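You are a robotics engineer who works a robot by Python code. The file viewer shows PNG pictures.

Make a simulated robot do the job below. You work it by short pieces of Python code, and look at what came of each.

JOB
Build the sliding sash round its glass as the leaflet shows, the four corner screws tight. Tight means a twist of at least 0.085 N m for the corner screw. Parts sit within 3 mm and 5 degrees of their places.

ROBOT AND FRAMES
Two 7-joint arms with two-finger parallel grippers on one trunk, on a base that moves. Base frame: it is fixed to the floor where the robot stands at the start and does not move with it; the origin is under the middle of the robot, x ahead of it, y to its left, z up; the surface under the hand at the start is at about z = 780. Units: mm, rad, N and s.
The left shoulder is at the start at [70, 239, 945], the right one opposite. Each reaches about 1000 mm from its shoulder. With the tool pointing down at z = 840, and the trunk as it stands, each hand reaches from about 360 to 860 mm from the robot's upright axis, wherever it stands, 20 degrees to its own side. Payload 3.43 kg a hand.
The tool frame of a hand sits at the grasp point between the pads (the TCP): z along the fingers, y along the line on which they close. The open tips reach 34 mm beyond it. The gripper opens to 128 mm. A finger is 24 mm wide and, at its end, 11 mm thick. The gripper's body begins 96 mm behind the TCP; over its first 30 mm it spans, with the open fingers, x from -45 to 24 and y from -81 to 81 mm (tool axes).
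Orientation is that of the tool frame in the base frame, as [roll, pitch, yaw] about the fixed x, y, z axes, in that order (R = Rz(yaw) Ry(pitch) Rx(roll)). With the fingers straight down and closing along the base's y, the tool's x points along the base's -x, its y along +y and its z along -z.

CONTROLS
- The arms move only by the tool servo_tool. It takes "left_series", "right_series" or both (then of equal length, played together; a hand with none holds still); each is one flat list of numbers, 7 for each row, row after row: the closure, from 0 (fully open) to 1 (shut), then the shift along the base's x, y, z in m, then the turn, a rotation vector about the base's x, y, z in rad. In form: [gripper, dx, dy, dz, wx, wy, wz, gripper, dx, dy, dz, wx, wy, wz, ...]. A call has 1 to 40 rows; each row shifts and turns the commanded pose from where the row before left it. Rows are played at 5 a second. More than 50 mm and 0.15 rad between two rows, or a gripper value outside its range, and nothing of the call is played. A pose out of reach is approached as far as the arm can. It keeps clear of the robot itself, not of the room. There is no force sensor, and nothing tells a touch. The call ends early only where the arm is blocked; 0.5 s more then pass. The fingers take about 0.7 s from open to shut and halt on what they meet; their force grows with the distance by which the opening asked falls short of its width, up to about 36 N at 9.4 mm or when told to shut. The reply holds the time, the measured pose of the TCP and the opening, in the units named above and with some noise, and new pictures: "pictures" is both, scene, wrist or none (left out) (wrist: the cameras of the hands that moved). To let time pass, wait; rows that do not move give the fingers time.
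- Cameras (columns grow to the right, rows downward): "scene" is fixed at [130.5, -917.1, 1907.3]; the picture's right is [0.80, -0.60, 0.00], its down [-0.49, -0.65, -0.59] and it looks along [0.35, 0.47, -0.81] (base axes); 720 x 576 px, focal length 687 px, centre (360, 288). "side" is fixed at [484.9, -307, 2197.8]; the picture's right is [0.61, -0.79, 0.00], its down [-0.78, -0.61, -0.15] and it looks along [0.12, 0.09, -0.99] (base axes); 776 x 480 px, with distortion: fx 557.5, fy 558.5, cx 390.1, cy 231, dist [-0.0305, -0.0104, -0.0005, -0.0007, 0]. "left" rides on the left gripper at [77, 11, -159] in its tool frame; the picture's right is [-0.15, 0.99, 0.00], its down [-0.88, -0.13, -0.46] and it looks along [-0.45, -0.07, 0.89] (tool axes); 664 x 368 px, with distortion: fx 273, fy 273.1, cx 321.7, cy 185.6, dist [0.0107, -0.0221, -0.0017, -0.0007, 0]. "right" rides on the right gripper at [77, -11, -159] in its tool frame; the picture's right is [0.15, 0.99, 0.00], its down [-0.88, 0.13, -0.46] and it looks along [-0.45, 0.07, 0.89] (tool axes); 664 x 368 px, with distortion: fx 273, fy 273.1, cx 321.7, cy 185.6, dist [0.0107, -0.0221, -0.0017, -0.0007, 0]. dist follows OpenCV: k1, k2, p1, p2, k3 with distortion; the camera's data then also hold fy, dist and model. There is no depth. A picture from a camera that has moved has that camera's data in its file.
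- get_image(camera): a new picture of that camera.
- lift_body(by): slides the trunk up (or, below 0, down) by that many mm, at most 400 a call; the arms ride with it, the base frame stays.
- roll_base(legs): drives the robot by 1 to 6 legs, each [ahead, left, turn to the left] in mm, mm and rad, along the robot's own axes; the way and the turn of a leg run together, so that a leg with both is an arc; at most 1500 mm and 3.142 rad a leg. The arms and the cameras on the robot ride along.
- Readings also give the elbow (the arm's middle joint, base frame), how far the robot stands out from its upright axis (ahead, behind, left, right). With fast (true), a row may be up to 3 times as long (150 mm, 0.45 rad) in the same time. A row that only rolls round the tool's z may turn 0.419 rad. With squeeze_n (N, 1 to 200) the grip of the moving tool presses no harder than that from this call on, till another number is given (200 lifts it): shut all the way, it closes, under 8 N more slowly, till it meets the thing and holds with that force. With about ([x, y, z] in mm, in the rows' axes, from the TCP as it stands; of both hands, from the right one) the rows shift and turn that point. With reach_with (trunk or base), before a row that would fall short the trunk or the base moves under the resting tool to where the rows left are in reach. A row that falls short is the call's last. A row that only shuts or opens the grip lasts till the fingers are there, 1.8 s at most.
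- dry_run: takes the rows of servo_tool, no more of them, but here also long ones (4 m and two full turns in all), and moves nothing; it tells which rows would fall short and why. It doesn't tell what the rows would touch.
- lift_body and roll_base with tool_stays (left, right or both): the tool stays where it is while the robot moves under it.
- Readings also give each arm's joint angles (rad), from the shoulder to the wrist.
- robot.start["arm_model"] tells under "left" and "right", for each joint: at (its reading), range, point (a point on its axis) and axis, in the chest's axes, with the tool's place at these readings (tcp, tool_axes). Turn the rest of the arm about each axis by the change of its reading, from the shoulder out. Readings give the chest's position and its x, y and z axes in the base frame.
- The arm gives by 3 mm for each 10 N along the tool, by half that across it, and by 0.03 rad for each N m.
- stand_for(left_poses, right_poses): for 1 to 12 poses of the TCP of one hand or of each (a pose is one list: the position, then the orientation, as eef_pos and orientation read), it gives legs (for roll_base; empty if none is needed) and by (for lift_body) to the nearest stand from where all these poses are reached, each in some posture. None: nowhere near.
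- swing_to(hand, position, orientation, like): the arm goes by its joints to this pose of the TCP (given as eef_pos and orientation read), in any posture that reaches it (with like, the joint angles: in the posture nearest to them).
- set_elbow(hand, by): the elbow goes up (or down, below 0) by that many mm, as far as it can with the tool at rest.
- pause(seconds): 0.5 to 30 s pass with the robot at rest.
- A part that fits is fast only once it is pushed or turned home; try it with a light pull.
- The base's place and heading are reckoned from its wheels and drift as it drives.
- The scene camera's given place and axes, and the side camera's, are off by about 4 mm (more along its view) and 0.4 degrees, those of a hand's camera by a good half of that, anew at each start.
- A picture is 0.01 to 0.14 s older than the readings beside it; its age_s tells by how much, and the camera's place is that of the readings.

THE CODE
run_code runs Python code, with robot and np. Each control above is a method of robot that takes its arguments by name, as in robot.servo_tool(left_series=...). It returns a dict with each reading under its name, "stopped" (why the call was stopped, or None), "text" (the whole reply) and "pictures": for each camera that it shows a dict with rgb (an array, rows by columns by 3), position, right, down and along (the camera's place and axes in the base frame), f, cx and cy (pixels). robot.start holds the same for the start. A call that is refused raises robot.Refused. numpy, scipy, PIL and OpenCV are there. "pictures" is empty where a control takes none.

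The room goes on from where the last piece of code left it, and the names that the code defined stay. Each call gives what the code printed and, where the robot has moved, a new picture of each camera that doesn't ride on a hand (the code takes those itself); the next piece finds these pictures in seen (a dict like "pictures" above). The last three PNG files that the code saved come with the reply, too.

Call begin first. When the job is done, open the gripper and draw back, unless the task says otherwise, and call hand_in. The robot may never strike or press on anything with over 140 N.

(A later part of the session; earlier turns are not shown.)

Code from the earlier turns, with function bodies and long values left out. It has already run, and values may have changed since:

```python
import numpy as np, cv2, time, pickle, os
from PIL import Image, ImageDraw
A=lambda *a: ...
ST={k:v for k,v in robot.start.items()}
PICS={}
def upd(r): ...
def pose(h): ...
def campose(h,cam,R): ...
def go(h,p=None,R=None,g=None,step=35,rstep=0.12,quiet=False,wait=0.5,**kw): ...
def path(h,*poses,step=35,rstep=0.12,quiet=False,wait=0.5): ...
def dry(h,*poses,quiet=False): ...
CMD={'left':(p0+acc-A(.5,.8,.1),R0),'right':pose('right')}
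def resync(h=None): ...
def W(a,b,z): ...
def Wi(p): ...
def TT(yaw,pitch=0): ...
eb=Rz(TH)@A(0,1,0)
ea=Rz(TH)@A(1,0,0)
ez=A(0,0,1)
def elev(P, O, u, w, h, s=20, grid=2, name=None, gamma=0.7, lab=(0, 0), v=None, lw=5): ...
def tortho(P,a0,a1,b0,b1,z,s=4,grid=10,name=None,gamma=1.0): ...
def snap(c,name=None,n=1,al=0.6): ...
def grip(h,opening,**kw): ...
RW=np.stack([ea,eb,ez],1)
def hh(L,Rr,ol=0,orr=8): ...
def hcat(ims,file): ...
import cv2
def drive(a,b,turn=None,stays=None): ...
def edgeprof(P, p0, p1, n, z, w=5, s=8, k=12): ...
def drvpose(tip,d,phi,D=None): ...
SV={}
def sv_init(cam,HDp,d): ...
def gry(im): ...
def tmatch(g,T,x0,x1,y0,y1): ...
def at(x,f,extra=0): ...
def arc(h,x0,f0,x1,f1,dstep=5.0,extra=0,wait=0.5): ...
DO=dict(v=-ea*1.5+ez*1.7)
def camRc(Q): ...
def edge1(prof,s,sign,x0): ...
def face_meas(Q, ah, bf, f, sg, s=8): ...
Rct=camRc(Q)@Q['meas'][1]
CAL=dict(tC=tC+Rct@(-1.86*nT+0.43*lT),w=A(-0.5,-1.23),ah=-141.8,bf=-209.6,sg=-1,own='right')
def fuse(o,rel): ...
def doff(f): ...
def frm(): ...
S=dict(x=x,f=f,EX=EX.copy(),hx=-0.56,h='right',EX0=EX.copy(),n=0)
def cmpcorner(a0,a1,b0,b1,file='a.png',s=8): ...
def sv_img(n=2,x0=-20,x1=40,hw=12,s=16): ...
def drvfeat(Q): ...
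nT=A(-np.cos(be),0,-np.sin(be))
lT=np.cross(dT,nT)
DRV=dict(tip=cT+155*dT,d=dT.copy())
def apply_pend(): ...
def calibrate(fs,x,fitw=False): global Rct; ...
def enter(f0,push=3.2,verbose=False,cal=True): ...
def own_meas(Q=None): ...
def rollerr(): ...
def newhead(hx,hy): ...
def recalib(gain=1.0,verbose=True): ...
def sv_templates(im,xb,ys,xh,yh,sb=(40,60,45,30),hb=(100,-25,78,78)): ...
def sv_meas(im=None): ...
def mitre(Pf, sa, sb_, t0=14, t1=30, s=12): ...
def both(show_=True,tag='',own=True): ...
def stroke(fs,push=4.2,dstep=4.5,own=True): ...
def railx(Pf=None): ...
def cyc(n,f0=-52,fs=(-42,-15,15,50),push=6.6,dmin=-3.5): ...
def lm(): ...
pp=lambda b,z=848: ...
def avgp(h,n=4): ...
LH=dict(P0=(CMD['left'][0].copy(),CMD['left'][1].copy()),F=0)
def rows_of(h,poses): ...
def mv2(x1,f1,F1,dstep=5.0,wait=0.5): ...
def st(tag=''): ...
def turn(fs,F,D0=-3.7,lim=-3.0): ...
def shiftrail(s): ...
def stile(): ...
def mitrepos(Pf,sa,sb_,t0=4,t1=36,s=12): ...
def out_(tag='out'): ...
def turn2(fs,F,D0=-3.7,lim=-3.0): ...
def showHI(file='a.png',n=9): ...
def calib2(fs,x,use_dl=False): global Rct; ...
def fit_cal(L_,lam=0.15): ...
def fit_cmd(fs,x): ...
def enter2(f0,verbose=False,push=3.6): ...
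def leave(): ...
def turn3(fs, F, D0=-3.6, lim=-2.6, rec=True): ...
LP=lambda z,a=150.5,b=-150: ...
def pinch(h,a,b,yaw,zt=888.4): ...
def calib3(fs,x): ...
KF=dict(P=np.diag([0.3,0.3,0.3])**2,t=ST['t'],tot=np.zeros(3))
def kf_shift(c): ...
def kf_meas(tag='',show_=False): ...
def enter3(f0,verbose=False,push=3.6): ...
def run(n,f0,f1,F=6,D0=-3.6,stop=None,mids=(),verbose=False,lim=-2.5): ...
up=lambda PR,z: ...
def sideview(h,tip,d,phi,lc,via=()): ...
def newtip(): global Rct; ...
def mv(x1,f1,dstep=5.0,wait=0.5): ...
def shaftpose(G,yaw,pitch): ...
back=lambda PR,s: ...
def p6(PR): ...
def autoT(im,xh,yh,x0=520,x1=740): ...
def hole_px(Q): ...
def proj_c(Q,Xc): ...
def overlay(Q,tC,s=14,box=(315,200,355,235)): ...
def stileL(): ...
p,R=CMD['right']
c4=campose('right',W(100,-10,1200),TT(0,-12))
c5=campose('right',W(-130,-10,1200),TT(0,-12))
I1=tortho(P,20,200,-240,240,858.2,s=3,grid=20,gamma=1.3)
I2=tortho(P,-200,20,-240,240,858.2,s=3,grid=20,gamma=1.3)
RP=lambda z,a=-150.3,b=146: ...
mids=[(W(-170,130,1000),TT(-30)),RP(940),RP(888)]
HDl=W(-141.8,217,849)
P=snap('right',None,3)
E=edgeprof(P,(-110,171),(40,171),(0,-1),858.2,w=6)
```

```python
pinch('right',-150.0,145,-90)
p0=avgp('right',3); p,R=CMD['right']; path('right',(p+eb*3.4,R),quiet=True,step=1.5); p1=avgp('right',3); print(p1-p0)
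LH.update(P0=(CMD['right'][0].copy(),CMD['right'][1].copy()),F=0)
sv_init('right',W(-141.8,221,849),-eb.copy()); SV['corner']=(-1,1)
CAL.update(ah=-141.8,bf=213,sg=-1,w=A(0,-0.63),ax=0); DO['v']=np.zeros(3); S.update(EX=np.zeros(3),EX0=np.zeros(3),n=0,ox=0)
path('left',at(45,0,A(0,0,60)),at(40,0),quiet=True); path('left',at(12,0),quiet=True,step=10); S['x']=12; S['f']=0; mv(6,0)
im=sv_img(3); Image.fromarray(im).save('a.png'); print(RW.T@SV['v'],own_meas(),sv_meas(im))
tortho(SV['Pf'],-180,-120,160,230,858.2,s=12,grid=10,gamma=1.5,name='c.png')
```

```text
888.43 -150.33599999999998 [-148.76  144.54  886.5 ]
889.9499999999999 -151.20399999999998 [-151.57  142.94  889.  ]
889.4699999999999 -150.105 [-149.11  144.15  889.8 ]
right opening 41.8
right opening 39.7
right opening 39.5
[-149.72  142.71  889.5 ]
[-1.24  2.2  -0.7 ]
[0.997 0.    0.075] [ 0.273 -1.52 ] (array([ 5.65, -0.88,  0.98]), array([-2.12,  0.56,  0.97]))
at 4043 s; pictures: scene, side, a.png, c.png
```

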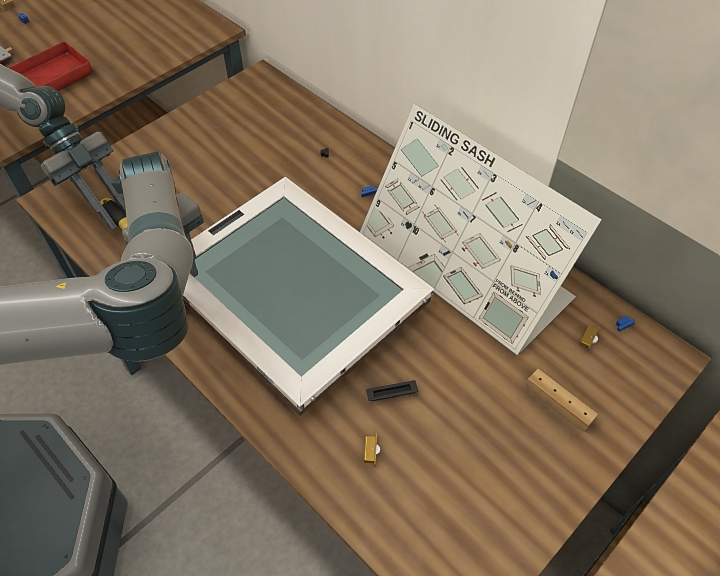

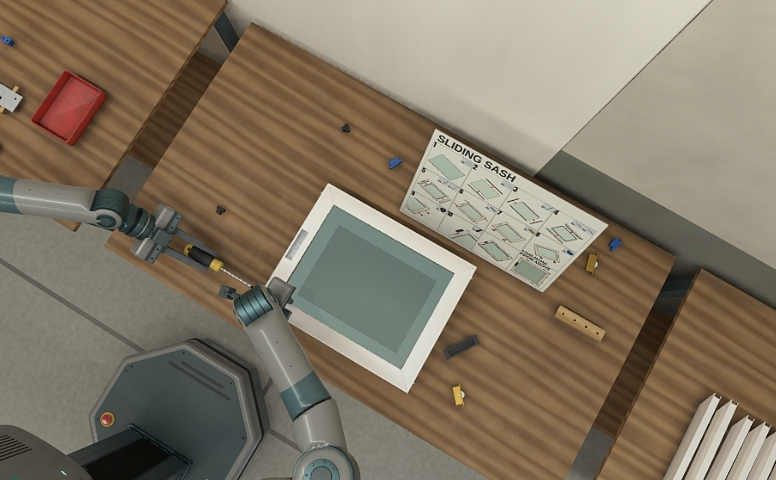

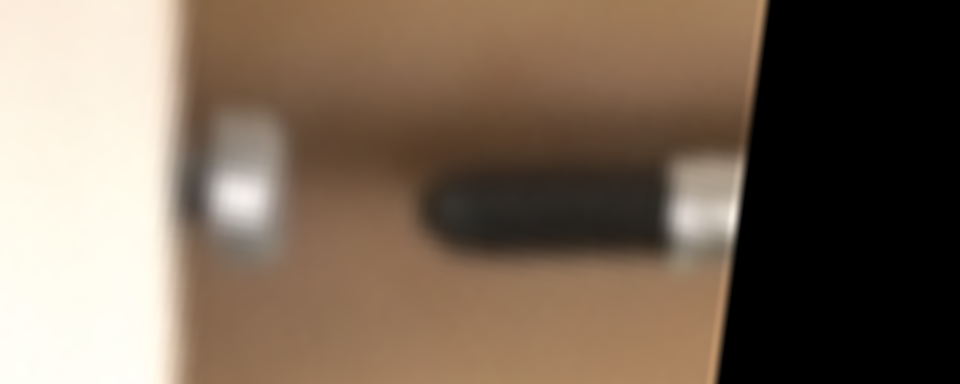

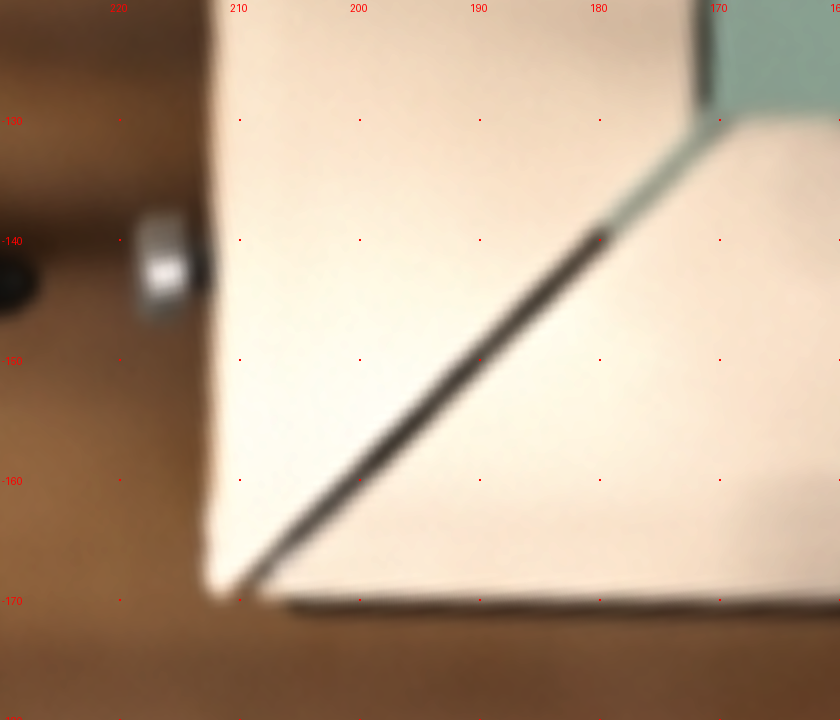

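```python
p0=avgp('right',3); p,R=CMD['right']; path('right',(p+eb*1.4,R),quiet=True,step=1.5); p1=avgp('right',3); print(p1-p0)
LH.update(P0=(CMD['right'][0].copy(),CMD['right'][1].copy()),F=0)
sv_init('right',W(-141.8,221,849),-eb.copy()); mv(4,0); im=sv_img(3); t_,h_=sv_meas(im); print(t_,h_); S['hx']=h_[0]
L_=calib3((55,10,-43),S['hx']+4.0); c,UL=fit_cal(L_,0.15); kf_shift(c)
fit_cmd((-43,5,55),S['hx']+3.5); KF.update(P=np.diag([0.4,0.4,0.3])**2,tot=np.zeros(3))
KC=dict(P=np.diag([0.5,0.5,0.5,0.5])**2)
def kc_update(e):
    R=CMD[S['h']][1]; up=(RW.T@R@nT)[[0,2]]; l=(RW.T@R@lT)[[0,2]]; H=np.array([[1,0,up[0],l[0]],[0,1,up[1],l[1]]])
    r=e-(RW.T@S['EX'])[[0,2]]; K=KC['P']@H.T@np.linalg.inv(H@KC['P']@H.T+0.8**2*np.eye(2)); c=K@r; KC['P']=KC['P']-K@H@KC['P']+np.diag([0.25,0.25,0.2,0.2])**2
    DRV['tip']=DRV['tip']+c[2]*nT+c[3]*lT; DO['v']=DO['v']-ea*c[0]-ez*c[1]; return H@c
def enter3(f0,verbose=False,push=3.6):
    hx=S['hx']; S['EX']=np.zeros(3); mv(hx+2.0-S.get('ox',0),f0,dstep=6.8)
    for att in range(3):
        for i in range(6):
            t0=DRV['tip'].copy(); e,dp,hx,_=kf_meas('aim',verbose) if i==0 else both(verbose,'aim')
            R=CMD[S['h']][1]; mvd=(RW.T@R@(DRV['tip']-t0))[[0,2]]
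            u=kc_update(e-mvd) if (i==0 and att==0) else np.zeros(2)
            if np.hypot(*e)<0.9-0.15*att and dp>0.2: S['EX']=S['EX']+ea*(u[0]+mvd[0]-0.3*e[0])+ez*(u[1]+mvd[1]-0.3*e[1]); break
            r=0.75*e-u-mvd; S['EX']=S['EX']-(ea*r[0]+ez*r[1]); mv(S['x']+(0.5 if i%2 else -0.5)+(1.5 if dp<0.8 else 0),f0)
        else: print('aim failed',e); return False
        ox=dp+hx-S['x']; S['ox']=0.5*S.get('ox',0)+0.5*ox
        mv(hx-push-ox,f0); e,dp,hx,gap=both(verbose,'in',own=False); S['hx']=hx; S['ent']=(att,i,round(float(dp),1))
        if dp<-1.5: S['EX']=0.3*S['EX']; return True
        both(True,'   rim?'); mv(hx+2.0-S['ox'],f0)
    return False
def exit_(verbose=False):
    mv(S['hx']+2.2-S['ox'],S['f']); S['n']+=1
    KF['P']=KF['P']+np.diag([0.6,0.4,0.15])**2; t0=DRV['tip'].copy(); e,dp2,hx,_=kf_meas('out',verbose); S['hx']=0.5*(S['hx']+hx)
    if dp2>0.5: kc_update(e-(RW.T@CMD[S['h']][1]@(DRV['tip']-t0))[[0,2]])
    ax=0.5*S['ox']; DRV['tip']=DRV['tip']-DRV['d']*ax; CAL['tC']=CAL['tC']-Rct@DRV['d']*ax; CAL['ax']+=ax; S['ox']-=ax; return e
def run(n,f0,f1,F=6,D0=-3.6,stop=None,mids=(),verbose=False,lim=-2.5):
    for k in range(n):
        if not enter3(f0,verbose): return False
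        h0=S['hx']; ok=True; dps=[]
        if F>7: mv(S['hx']+D0-S['ox']-F/2.6,f0+np.sign(f1-f0)*8,dstep=4.5)
        for f in list(mids)+[f1]:
            mv(S['hx']+D0-S['ox']-F/2.6,f,dstep=5.5); e,dp,hx,mg=both(False,own=False); dps.append(round(float(dp),1)); push=dp+hx-S['x']-S['ox']
            if dp>lim: ok=False; break
        S['hx']=hx; e=exit_(verbose)
        print(S['n'],'ent',S['ent'],'depth',dps,'push %.1f head %.2f -> %.2f'%(push,h0,S['hx']),'mitre',mitrepos(SV['Pf'],*SV['corner'])[1],'e',e.round(1),'kf',KF['tot'].round(1),'ax %.1f'%CAL['ax'],hole_px(S['Q'])[:2],'t %.0f'%ST['t'])
        if not ok: print('tip rose at',S['f']); return False
        if stop is not None and S['hx']<stop: break
    return True
ok=run(3,-43,55,F=6.5,D0=-3.9,mids=(-15,),lim=-2.2)
Pn=snap('right',None,3); Pf=dict(SV['P']); Pf['rgb']=Pn['rgb']; tortho(Pf,-180,-120,160,230,858.2,s=12,grid=10,gamma=1.5,name='a.png')
```

```text
[1.65 1.11 0.9 ]
[ 4.46 -0.44  0.99] [-0.75  1.31  0.97]
55 [1.1 0.3] [4.1 0.7 0. ] [-142.9  840.1  857.4] 45 [11. 16. 66. 28.]
10 [ 1.3 -1. ] [ 4.2 -0.3  0. ] [-143.2  841.4  858.5] 39 [57. 23. 59. 30.]
-43 [2.  0.5] [ 3. -1.  0.] [-143.2  840.1  857.2] 57 [65. 30. 14. 27.]
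cam dn,dl,wa [-1.707 -0.036 -1.789] [ 0.02 -0.02  0.01 -0.01 -0.13]
cal -43 own [-0.1 -0.3] v 0.0 depth 3.21 push -0.3 head -0.75 mitre 0.8  q 0.97 0.97 [173.03 320.88]
cal 5 own [0.1 0.3] v 0.3 depth 3.34 push -0.2 head -0.75 mitre 0.95  q 0.99 0.96 [172.58 319.64]
cal 55 own [-0.6 -1. ] v -0.4 depth 3.65 push 0.1 head -0.75 mitre 0.91  q 0.98 0.97 [172.69 324.35]
cmd a,z,n,l [ 0.205 -0.687  0.494  0.296] [0.292 0.411] ax -0.10000000000000009
1 ent (0, 1, -2.7) depth [-2.6, -3.5] push 2.6 head -0.75 -> -0.97 mitre (-1.32, 0.59) e [-0.1  1.8] kf [ 0.5  0.3 -0.2] ax -0.1 [171.98 325.06] t 4076
2 ent (0, 1, -3.7) depth [-3.6, -3.5] push 2.5 head -1.00 -> -1.34 mitre (-1.26, 0.61) e [-0.3  0.6] kf [ 0.5  0.6 -0.3] ax 0.0 [171.16 324.46] t 4090
3 ent (0, 2, -2.2) depth [-3.6, -3.6] push 2.4 head -1.38 -> -1.81 mitre (-1.26, 0.46) e [-0.7  0.8] kf [ 0.4  0.8 -0.3] ax -0.1 [170.81 324.9 ] t 4106
at 4106 s; pictures: scene, side, a.png
```

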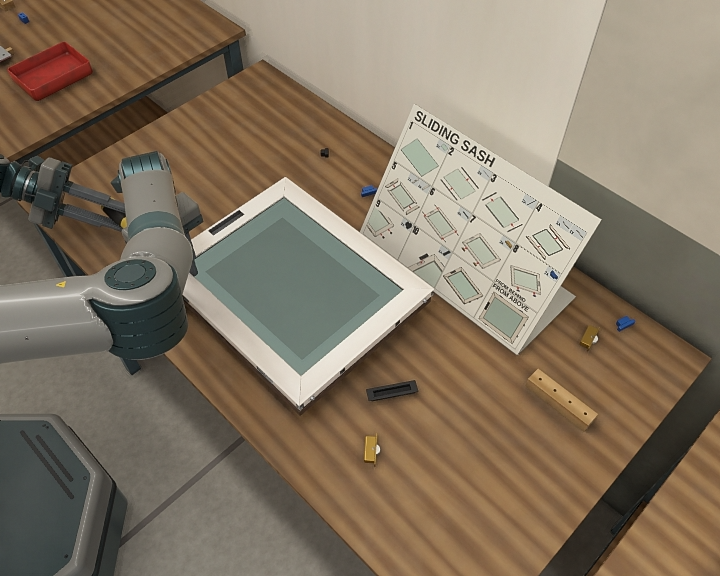

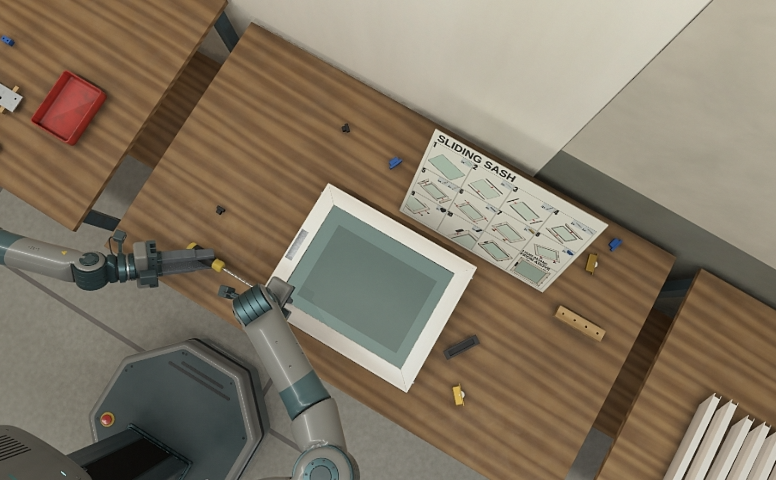

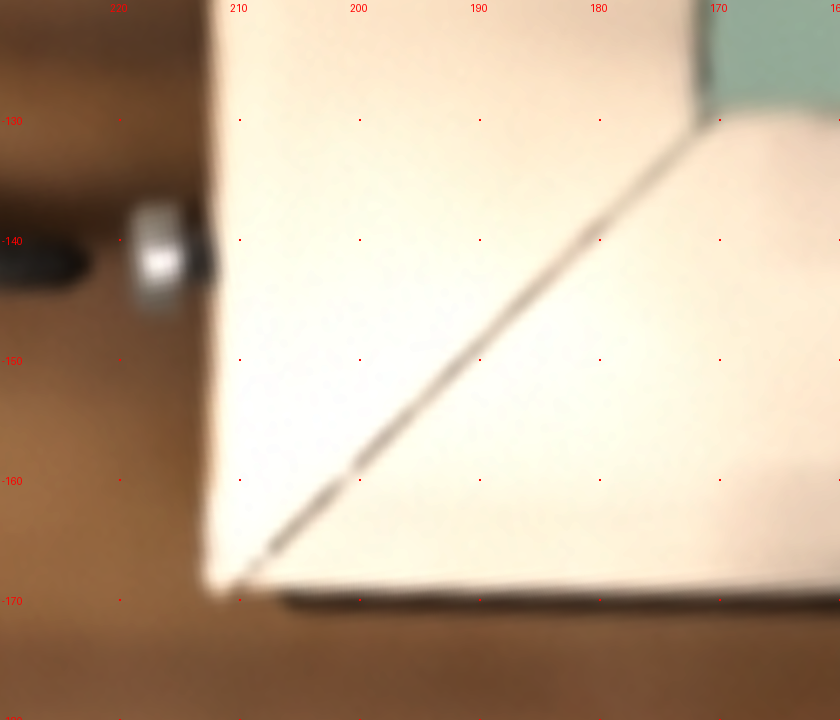

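```python
ok=run(7,-43,55,F=6.5,D0=-3.7,mids=(-15,),lim=-2.2)
Pn=snap('right',None,3); Pf=dict(SV['P']); Pf['rgb']=Pn['rgb']; tortho(Pf,-180,-120,160,230,858.2,s=12,grid=10,gamma=1.5,name='a.png'); print(mitrepos(Pf,-1,1))
```

```text
4 ent (0, 1, -3.5) depth [-3.7, -3.6] push 2.2 head -1.81 -> -2.19 mitre (-1.24, 0.54) e [ 0.8 -0.5] kf [ 0.1  0.8 -0.3] ax -0.0 [170.05 324.79] t 4120
5 ent (0, 0, -3.5) depth [-3.5, -3.7] push 2.2 head -2.25 -> -2.59 mitre (-1.2, 0.48) e [0.1 0.1] kf [ 0.2  0.9 -0.3] ax 0.2 [169.72 325.38] t 4133
6 ent (0, 1, -3.6) depth [-3.7, -3.7] push 2.0 head -2.56 -> -3.12 mitre (-1.2, 0.53) e [ 0.2 -0.2] kf [ 0.1  1.1 -0.4] ax 0.5 [169.08 324.88] t 4148
7 ent (0, 1, -3.5) depth [-3.7, -3.5] push 2.3 head -3.12 -> -3.53 mitre (-1.17, 0.5) e [-0.6  0.5] kf [ 0.2  1.2 -0.4] ax 0.8 [168.52 324.91] t 4162
8 ent (0, 0, -1.8) depth [-3.8, -3.7] push 2.2 head -3.50 -> -3.75 mitre (-1.17, 0.33) e [-1.1  0.6] kf [-0.2  1.2 -0.4] ax 0.9 [168.07 324.73] t 4176
9 ent (0, 0, -3.7) depth [-4.1, -3.7] push 2.1 head -3.75 -> -4.12 mitre (-1.16, 0.42) e [-0.7 -0.7] kf [-0.1  1.2 -0.4] ax 1.2 [167.46 325.17] t 4189
10 ent (0, 1, -3.7) depth [-4.2, -3.8] push 1.9 head -4.00 -> -4.56 mitre (-0.99, 0.15) e [0.8 0.8] kf [-0.4  1.5 -0.5] ax 1.8 [166.93 324.83] t 4203
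[(-0.94, 0.16), (-0.98, 0.13), (-0.96, 0.19)]
at 4203 s; pictures: scene, side, a.png
```

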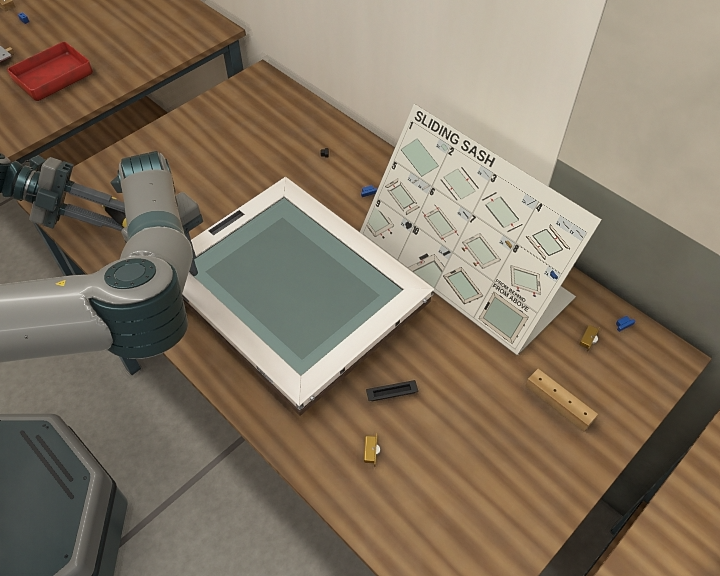

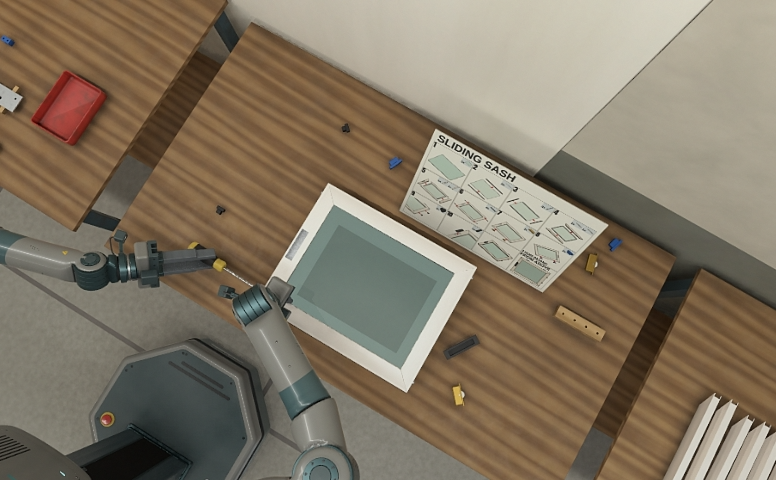

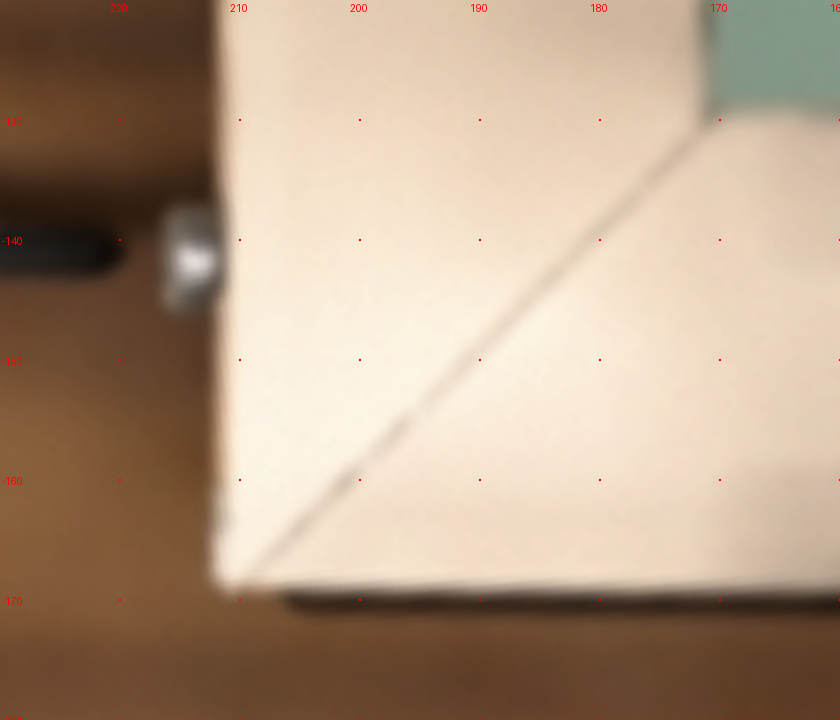

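```python
p0=avgp('right',3)
for k in range(3):
    p,R=CMD['right']; pn=avgp('right',3) if k else p0; dv=(p0+A(-0.9,0.3,-0.5))-pn
    if k and np.abs(dv).max()<0.6: break
    path('right',(p+RW@dv,R),quiet=True)
p1=avgp('right',3); print(p0,p1); DO['v']=DO['v']+RW@((p1-p0)*A(1,1,0))
ok=run(3,-43,55,F=10,D0=-3.7,mids=(-15,20),lim=-2.4)
Pn=snap('right',None,3); Pf=dict(SV['P']); Pf['rgb']=Pn['rgb']; tortho(Pf,-180,-120,160,230,858.2,s=12,grid=10,gamma=1.5,name='a.png'); print(mitrepos(Pf,-1,1))
```

```text
[-149.53  147.22  889.  ] [-151.18  147.73  889.2 ]
11 ent (0, 0, -3.4) depth [-4.2, -4.2, -3.9] push 3.5 head -4.69 -> -4.84 mitre (-1.11, 0.53) e [0.1 0.6] kf [ 0.   1.  -0.4] ax 2.4 [166.1  324.75] t 4228
   rim? own [0.4 0.3] v 0.6 depth -0.48 push 4.7 head -5.00 mitre 0.51  q 0.98 0.88 [166.06 320.48]
   rim? own [0.3 0.3] v 0.5 depth -0.47 push 4.2 head -4.94 mitre 0.5  q 0.98 0.89 [166.08 320.46]
   rim? own [-0.  -0.3] v 0.2 depth -0.60 push 3.9 head -4.94 mitre 0.43  q 0.98 0.89 [166.08 320.52]
[(-1.01, 0.35), (-1.09, 0.43), (-1.12, 0.47)]
at 4244 s; pictures: scene, side, a.png
```

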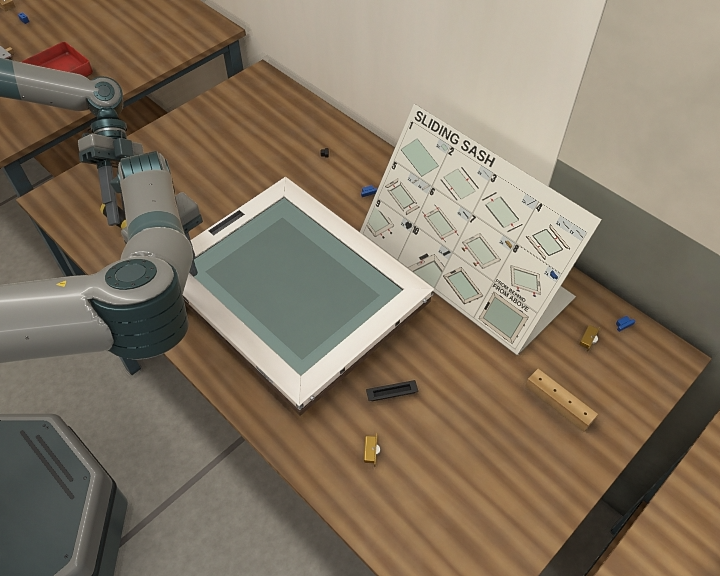

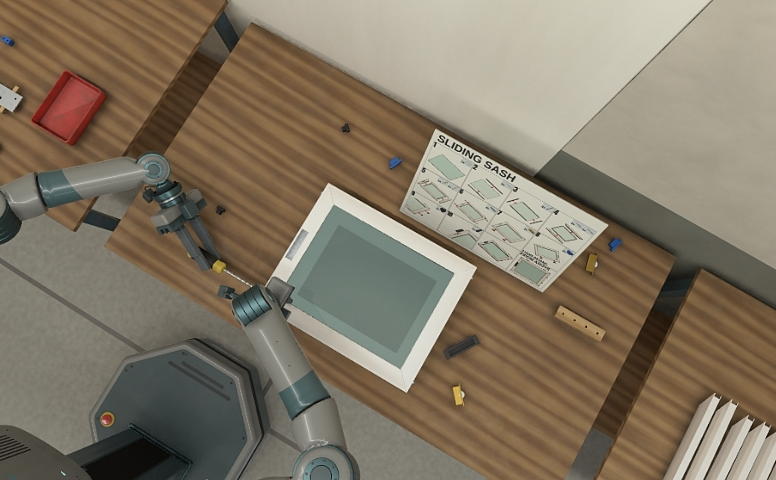

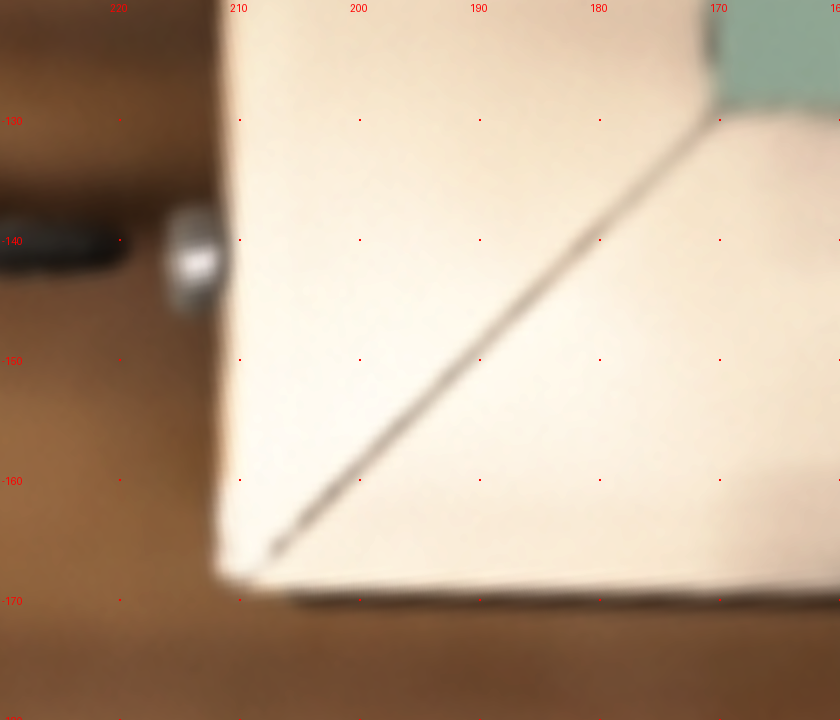

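```python
S['EX']=np.zeros(3); CAL['bf']=211
L_=calib3((-43,10,55),S['hx']+4.0); c,UL=fit_cal(L_,0.05)
tCn=CAL['tC']+Rct@(c[0]*nT+c[1]*lT)
hcat([overlay(L_[0][1],CAL['tC'],s=11),overlay(L_[1][1],CAL['tC'],s=11),overlay(L_[2][1],CAL['tC'],s=11)],'a.png')
hcat([elev(Q,W(-141.8,211,849),ea,32,18,s=7,grid=10,lab=(-141.8,849)) for _,Q,_,_ in L_],'b.png')
```

```text
-43 [ 0.8 -0.1] [6.2 0.2 0.1] [-143.3  839.9  857.1] 61 [67. 27. 15. 27.]
10 [0.  0.7] [ 6.2 -0.3  0.1] [-143.3  840.9  858.2] 46 [59. 22. 59. 31.]
55 [-0.8 -0.7] [ 6.7 -0.3  0.1] [-142.5  840.8  858.2] 46 [26. 16. 67. 27.]
cam dn,dl,wa [-0.67   1.251  0.827] [-0.    0.01 -0.01  0.06  0.02]
at 4250 s; pictures: scene, side, a.png, b.png
```

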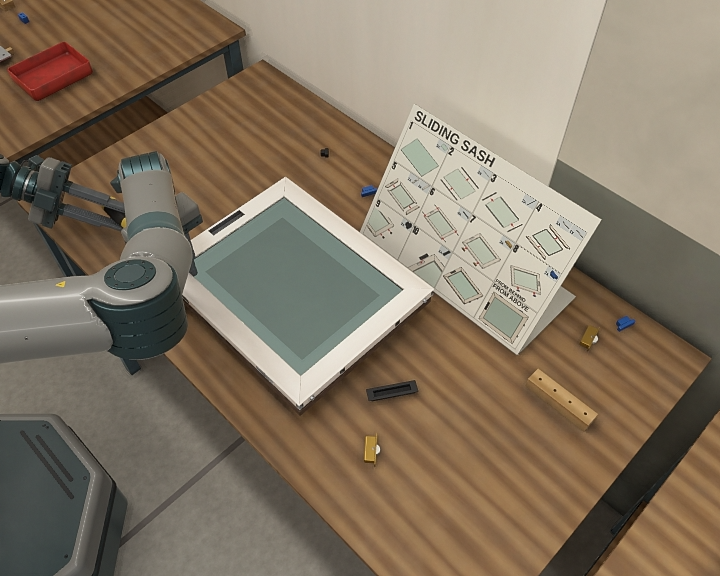

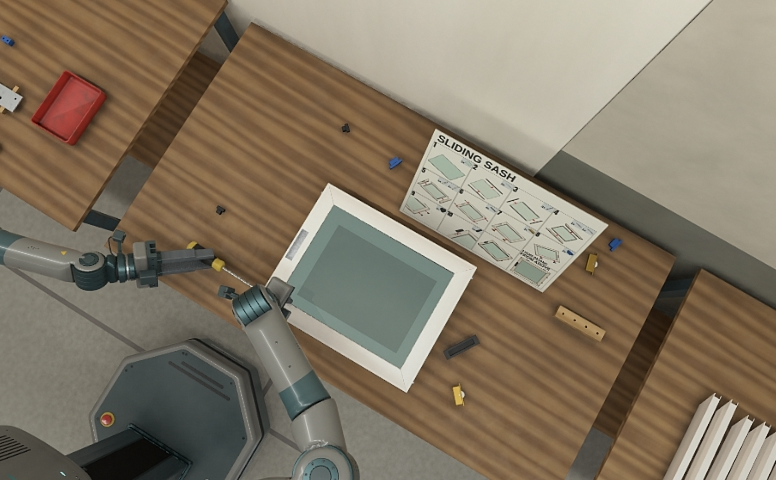

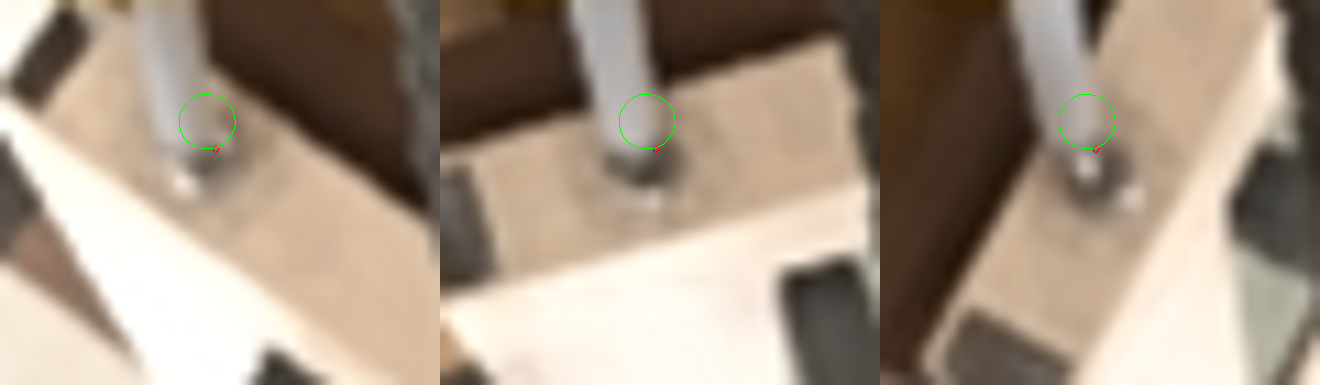

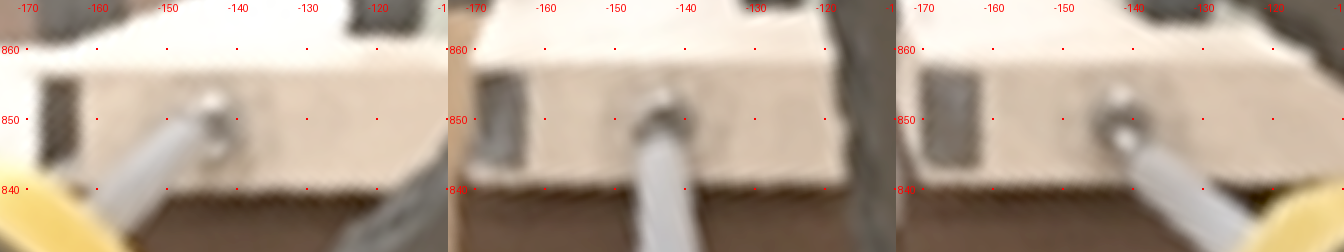

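```python
def shaft_l(Q,u0=17,u1=42):
    d=Rct@DRV['d']; l=Rct@lT; us=np.linspace(u0,u1,12); ls=np.arange(-9,9.01,0.25)
    X=CAL['tC'][None,None]-d*us[:,None,None]+l*ls[None,:,None]; uv=proj_c(Q,X).reshape(len(us),len(ls),2).astype(np.float32)
    im=cv2.remap(Q['rgb'].astype(np.float32),uv[...,0],uv[...,1],cv2.INTER_LINEAR); B=(im[...,2]-0.85*im[...,0]).mean(0)
    base=np.linspace(B[:8].mean(),B[-8:].mean(),len(B)); w=np.clip(B-base-0.35*(B-base).max(),0,None); return float(ls@w/w.sum()),float((B-base).max())
print([np.round(shaft_l(Q),2) for _,Q,_,_ in L_])
dl=np.mean([shaft_l(Q)[0] for _,Q,_,_ in L_]); kf_shift(A(0,dl,0)); print([np.round(shaft_l(Q),2) for _,Q,_,_ in L_])
c,UL=fit_cal(L_,3.0); kf_shift(c*A(1,0,1)); 
hcat([overlay(L_[0][1],CAL['tC'],s=11),overlay(L_[1][1],CAL['tC'],s=11),overlay(L_[2][1],CAL['tC'],s=11)],'a.png')
_kfm=kf_meas
def kf_meas(tag='',show_=False):
    t,hd_=sv_meas(sv_img(1)); vv=t[1]-hd_[1]-CAL['vb']; Q=snap(CAL['own'],CAL['own'][0],n=2); S['Q']=Q; dp=t[0]-hd_[0]
    sl,q=shaft_l(Q)
    if dp>0.3 and abs(sl)<2.5 and q>8:
        H=A(0,1,0); K=KF['P']@H/(H@KF['P']@H+0.3**2); KF['P']=KF['P']-np.outer(K,H@KF['P']); kf_shift(K*sl)
    o=own_meas(Q); v=(RW.T@SV['v'])[[0,2]]; R=CMD[S['h']][1]
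    up=(RW.T@R@nT)[[0,2]]; l=(RW.T@R@lT)[[0,2]]; H=A(up@v,l@v,v[0]); r=vv-o@v
    if dp>0.3 and abs(r)<3.5:
        K=KF['P']@H/(H@KF['P']@H+0.35**2); c=K*r; KF['P']=KF['P']-np.outer(K,H@KF['P']); kf_shift(c); o=o+up*c[0]+l*c[1]+A(c[2],0)
    if show_: print(tag,'own',o.round(1),'v %.1f r %.1f sl %.1f (%d) dp %.1f'%(vv,r,sl,q,dp),'tot',KF['tot'].round(1))
    return fuse(o,vv),dp,hd_[0],0
fit_cmd((55,5,-43),S['hx']+2.0); S['ox']=0; KF['P']=np.diag([0.4,0.3,0.3])**2
```

```text
[array([ 2.83, 40.84]), array([ 1.9, 43. ]), array([ 1.36, 36.05])]
[array([ 0.81, 41.64]), array([-0.11, 43.39]), array([-0.63, 36.07])]
cam dn,dl,wa [-0.726 -0.149  0.746] [-0.55 -0.69 -0.44 -0.45  1.12]
cal 55 own [ 0.5 -0.7] v 0.9 depth 4.09 push 2.2 head -4.88 mitre 0.31  q 0.98 0.91 [165.77 325.28]
cal 5 own [ 0.3 -0.1] v 1.1 depth 2.97 push 1.0 head -4.88 mitre 0.39  q 0.99 0.90 [165.56 319.51]
cal -43 own [ 0.9 -0.8] v 1.1 depth 3.03 push 1.1 head -4.88 mitre 0.26  q 0.98 0.91 [165.64 320.25]
cmd a,z,n,l [ 0.95  -0.725  0.271 -0.057] [0.071 0.251] ax 1.4233333333333338
at 4256 s; pictures: scene, side, a.png
```

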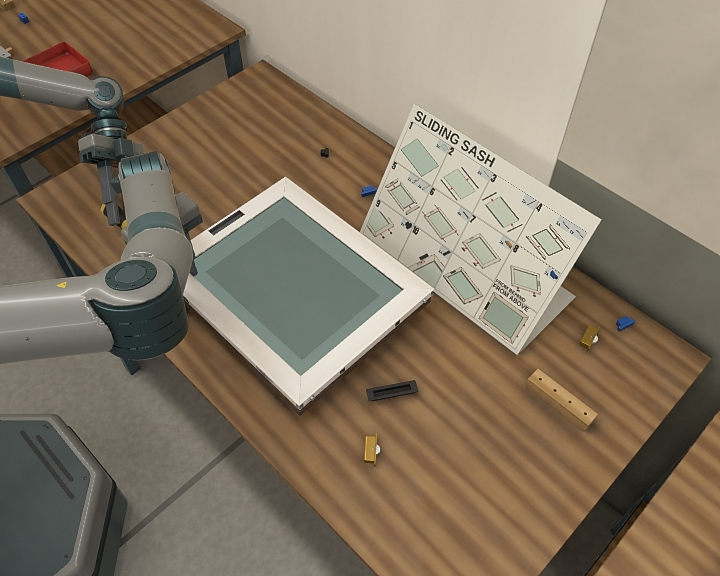

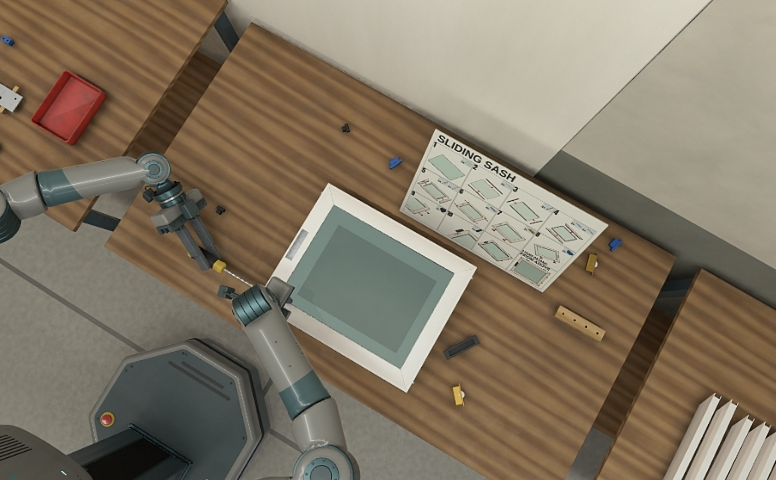

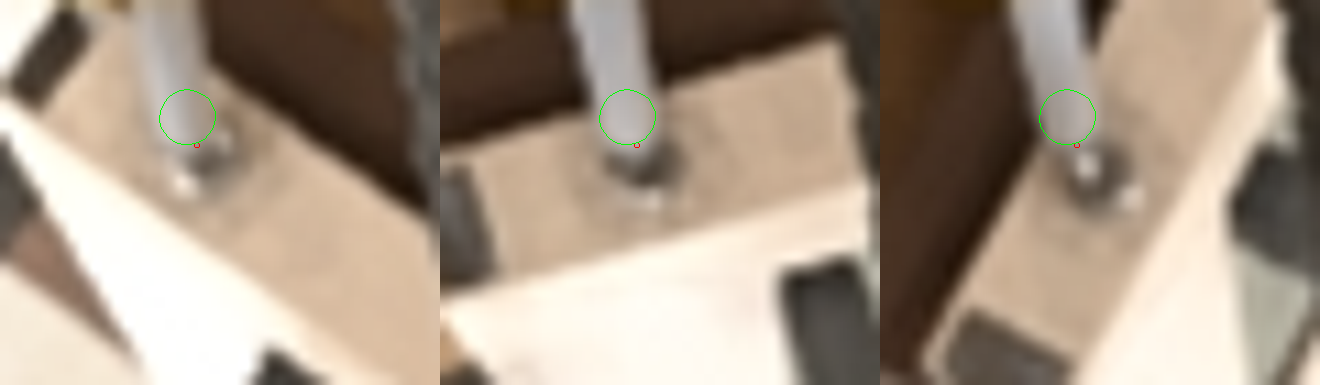

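```python
ok=run(3,-43,55,F=10,D0=-3.8,mids=(-15,20),lim=-2.6,verbose=True)
Pn=snap('right',None,3); Pf=dict(SV['P']); Pf['rgb']=Pn['rgb']; tortho(Pf,-180,-120,160,230,858.2,s=12,grid=10,gamma=1.5,name='a.png'); print(mitrepos(Pf,-1,1))
```

```text
aim own [-0.1  0.6] v 0.2 r 0.6 sl 0.6 (37) dp 1.8 tot [-0.4  3.2  0.6]
in own  v 0.0 depth -2.66 push 0.7 head -5.00 mitre 0.39  q 0.98 0.91 
out own [0.4 0.6] v 0.4 r -0.1 sl -0.6 (46) dp 3.5 tot [-0.3  2.8  0.5]
12 ent (0, 0, -2.7) depth [-4.1, -3.9, -4.1] push 3.4 head -5.00 -> -5.28 mitre (-0.87, 0.01) e [0.4 0.6] kf [-0.3  2.8  0.5] ax 3.7 [165.   325.35] t 4268
aim own [-0.1  0.6] v 0.2 r 0.7 sl 1.3 (38) dp 2.8 tot [-0.1  3.3  0.8]
in own  v 0.1 depth -2.73 push 1.4 head -5.50 mitre 0.05  q 0.97 0.90 
out own [-0.5  1.9] v -0.6 r -0.8 sl -0.4 (49) dp 3.1 tot [0.4 3.  0.7]
13 ent (0, 0, -2.7) depth [-4.1, -4.2, -4.1] push 3.5 head -5.50 -> -5.62 mitre (-0.85, 0.14) e [-0.6  1.8] kf [0.4 3.  0.7] ax 3.9 [164.13 324.37] t 4284
aim own [-0.9  0.4] v -0.8 r 0.0 sl 1.4 (42) dp 4.0 tot [0.2 3.6 0.8]
aim own [0.1 0.1] v 0.5 depth 3.52 push 2.0 head -5.81 mitre 0.04  q 0.98 0.86 [164.09 320.19]
in own  v -0.4 depth -3.66 push 1.8 head -5.88 mitre 0.01  q 0.98 0.84 
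out own [ 0.3 -0.3] v -0.1 r -1.5 sl 0.1 (45) dp 2.1 tot [1.3 3.8 0.6]
14 ent (0, 1, -3.7) depth [-4.1, -4.2, -4.0] push 3.5 head -5.88 -> -5.97 mitre (-0.82, 0.12) e [-0.  -0.3] kf [1.3 3.8 0.6] ax 4.4 [163.03 325.18] t 4300
[(-0.81, 0.16), (-0.82, 0.1), (-0.7, 0.11)]
at 4300 s; pictures: scene, side, a.png
```

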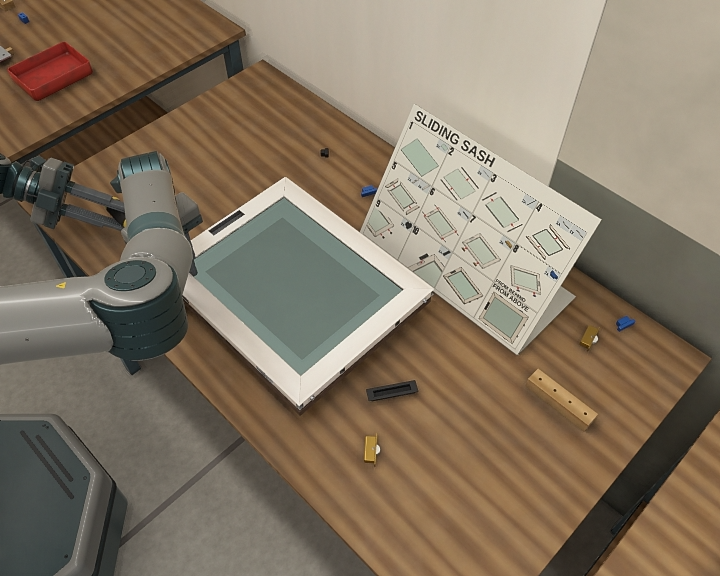

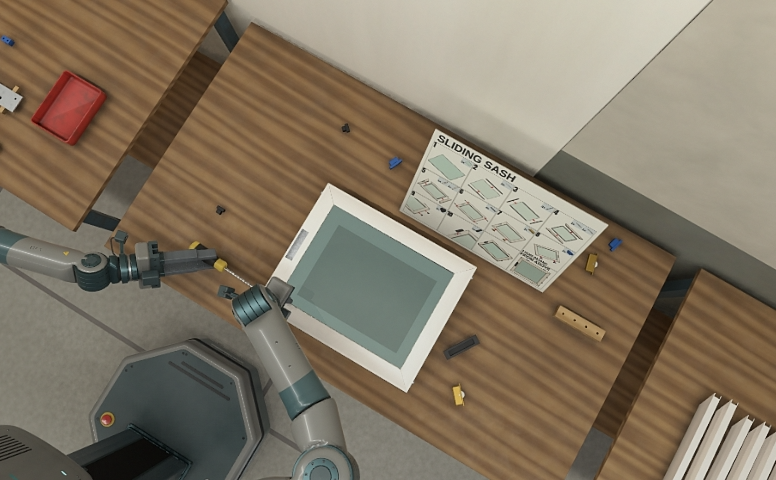

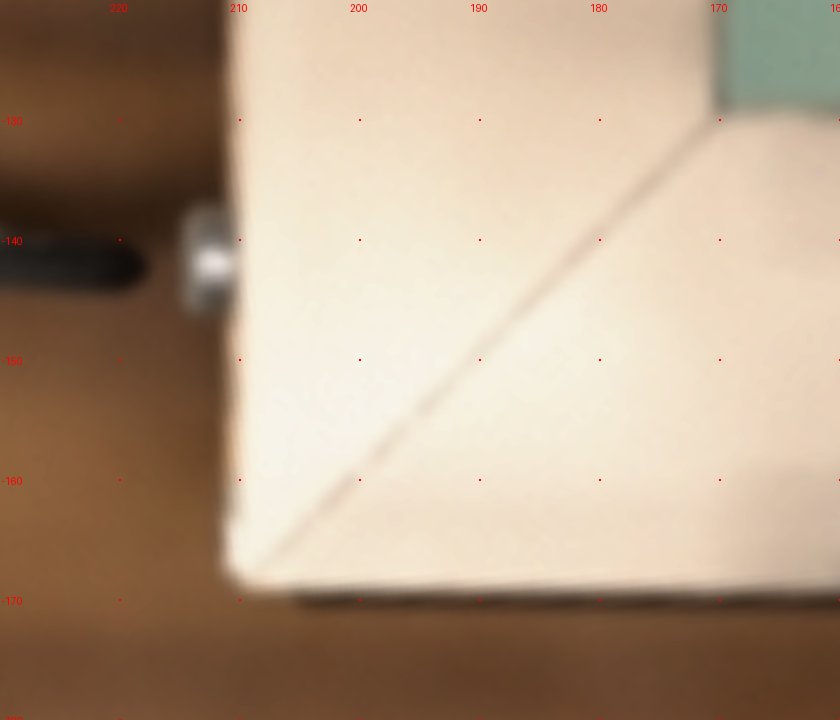

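```python
HI=[]
def run2(n,f0,fs,F,D0=-4.0,lim=-2.8):
    for k in range(n):
        if not enter3(f0): return False
        h0=S['hx']; ok=True; log=[]
        for f in fs:
            mv(S['hx']+D0-S['ox']-F/2.6,f,dstep=4.5); e,dp,hx,mg=both(False,own=False); push=dp+hx-S['x']-S['ox']; log.append('%d:%.1f/%.2f'%(f,dp,hx))
            x=int((h0+20)*16); HI.append((f,SV['last'][100:290,max(0,x-100):max(0,x-100)+160].copy()))
            if dp>lim and f!=fs[0]: ok=False; break
        S['hx']=hx; e=exit_()
        print(S['n'],'ent',S['ent'],' '.join(log),'push %.1f head %.2f -> %.2f'%(push,h0,S['hx']),'mitre',mitrepos(SV['Pf'],*SV['corner'])[1],'e',e.round(1),'kf',KF['tot'].round(1),'ax %.1f'%CAL['ax'],hole_px(S['Q'])[:2],'t %.0f'%ST['t'])
        if not ok: print('tip rose at',S['f']); return False
    return True
run2(2,-43,(-35,-20,-5,10,25,40,55),10); showHI('b.png',7)
Pn=snap('right',None,3); Pf=dict(SV['P']); Pf['rgb']=Pn['rgb']; tortho(Pf,-180,-120,160,230,858.2,s=12,grid=10,gamma=1.5,name='a.png'); print(mitrepos(Pf,-1,1))
```

```text
15 ent (0, 1, -2.6) -35:-3.9/-6.00 -20:-4.0/-6.00 -5:-4.2/-6.00 10:-4.2/-6.06 25:-4.3/-6.12 40:-4.2/-6.25 55:-4.2/-6.31 push 3.4 head -6.06 -> -6.21 mitre (-0.86, 0.05) e [0.4 1. ] kf [2.3 3.9 0.7] ax 4.8 [162.17 324.45] t 4321
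16 ent (0, 1, -3.7) -35:-4.1/-6.31 -20:-4.1/-6.31 -5:-4.2/-6.38 10:-4.2/-6.44 25:-4.2/-6.50 40:-4.2/-6.62 55:-4.0/-6.75 push 3.4 head -6.31 -> -6.65 mitre (-0.79, 0.03) e [ 1.  -0.4] kf [2.9 4.3 0.7] ax 5.0 [161.14 324.42] t 4342
[(-0.72, 0.07), (-0.79, 0.04), (-0.31, 0.03)]
at 4341 s; pictures: scene, side, b.png, a.png
```

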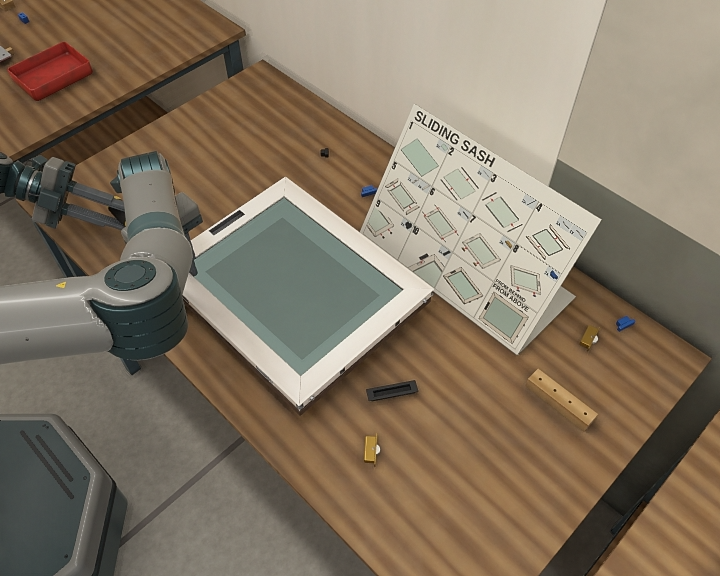

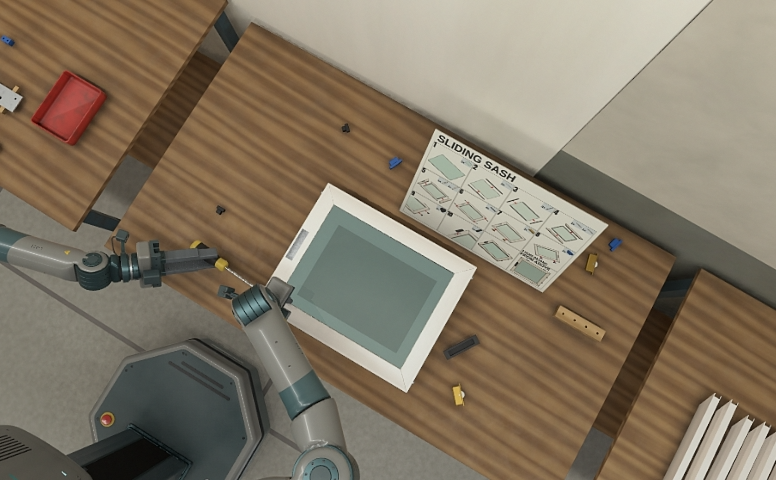

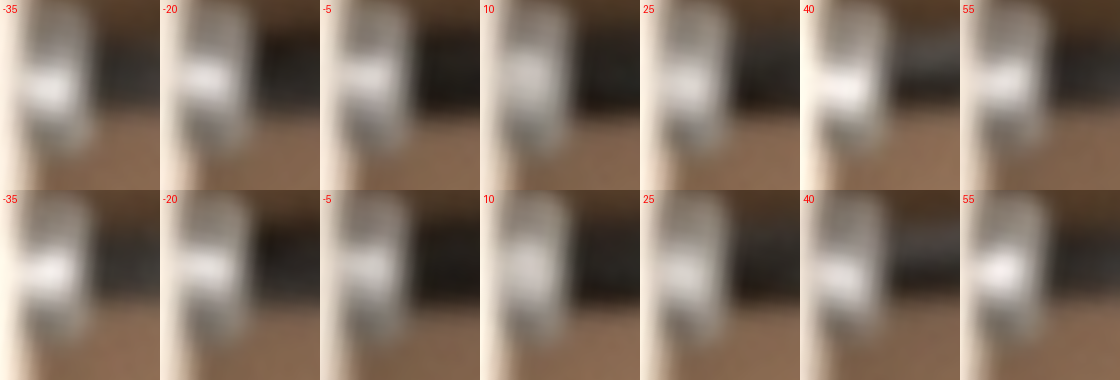

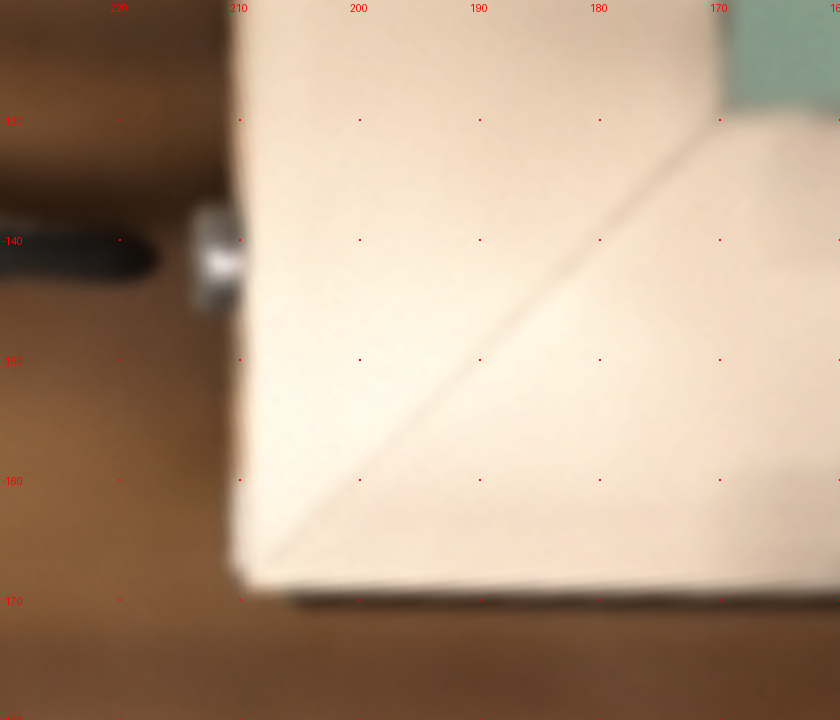

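```python
mv(12,0,dstep=6.8); path('left',at(45,0),at(45,0,A(0,0,140)),quiet=True)
grip('right',52); p,R=CMD['right']; go('right',p+A(0,0,130),R,quiet=True)
drive(-534,365); r=upd(robot.lift_body(by=-60)); resync()
RP=lambda z,a=150.3,b=148:(W(a,b,z),TT(-90))
path('right',RP(940),quiet=True); path('right',RP(900),quiet=True,step=20); print(avgp('right'))
P=snap('right',None,3); PICS['pn4']=P
tortho(P,100,200,120,260,858.2,s=8,grid=10,gamma=1.5,name='a.png')
E=edgeprof(P,(170,60),(170,115),(1,0),858.2,w=6); print(np.polyfit(E[:,1],E[:,0],1),E[:,0].mean())
E=edgeprof(P,(110,169),(-40,169),(0,-1),858.2,w=6); print(np.polyfit(E[:,0],E[:,1],1))
```

```text
right opening 51.1
drive None [-539.2  363.8   -0.1] L [  62.  418. 1000.] R [  48.  139. 1018.]
[150.43 147.85 899.4 ]
[ -0.002 171.05 ] 170.84741909946842
[  0.001 169.058]
at 4360 s; pictures: scene, side, a.png
```

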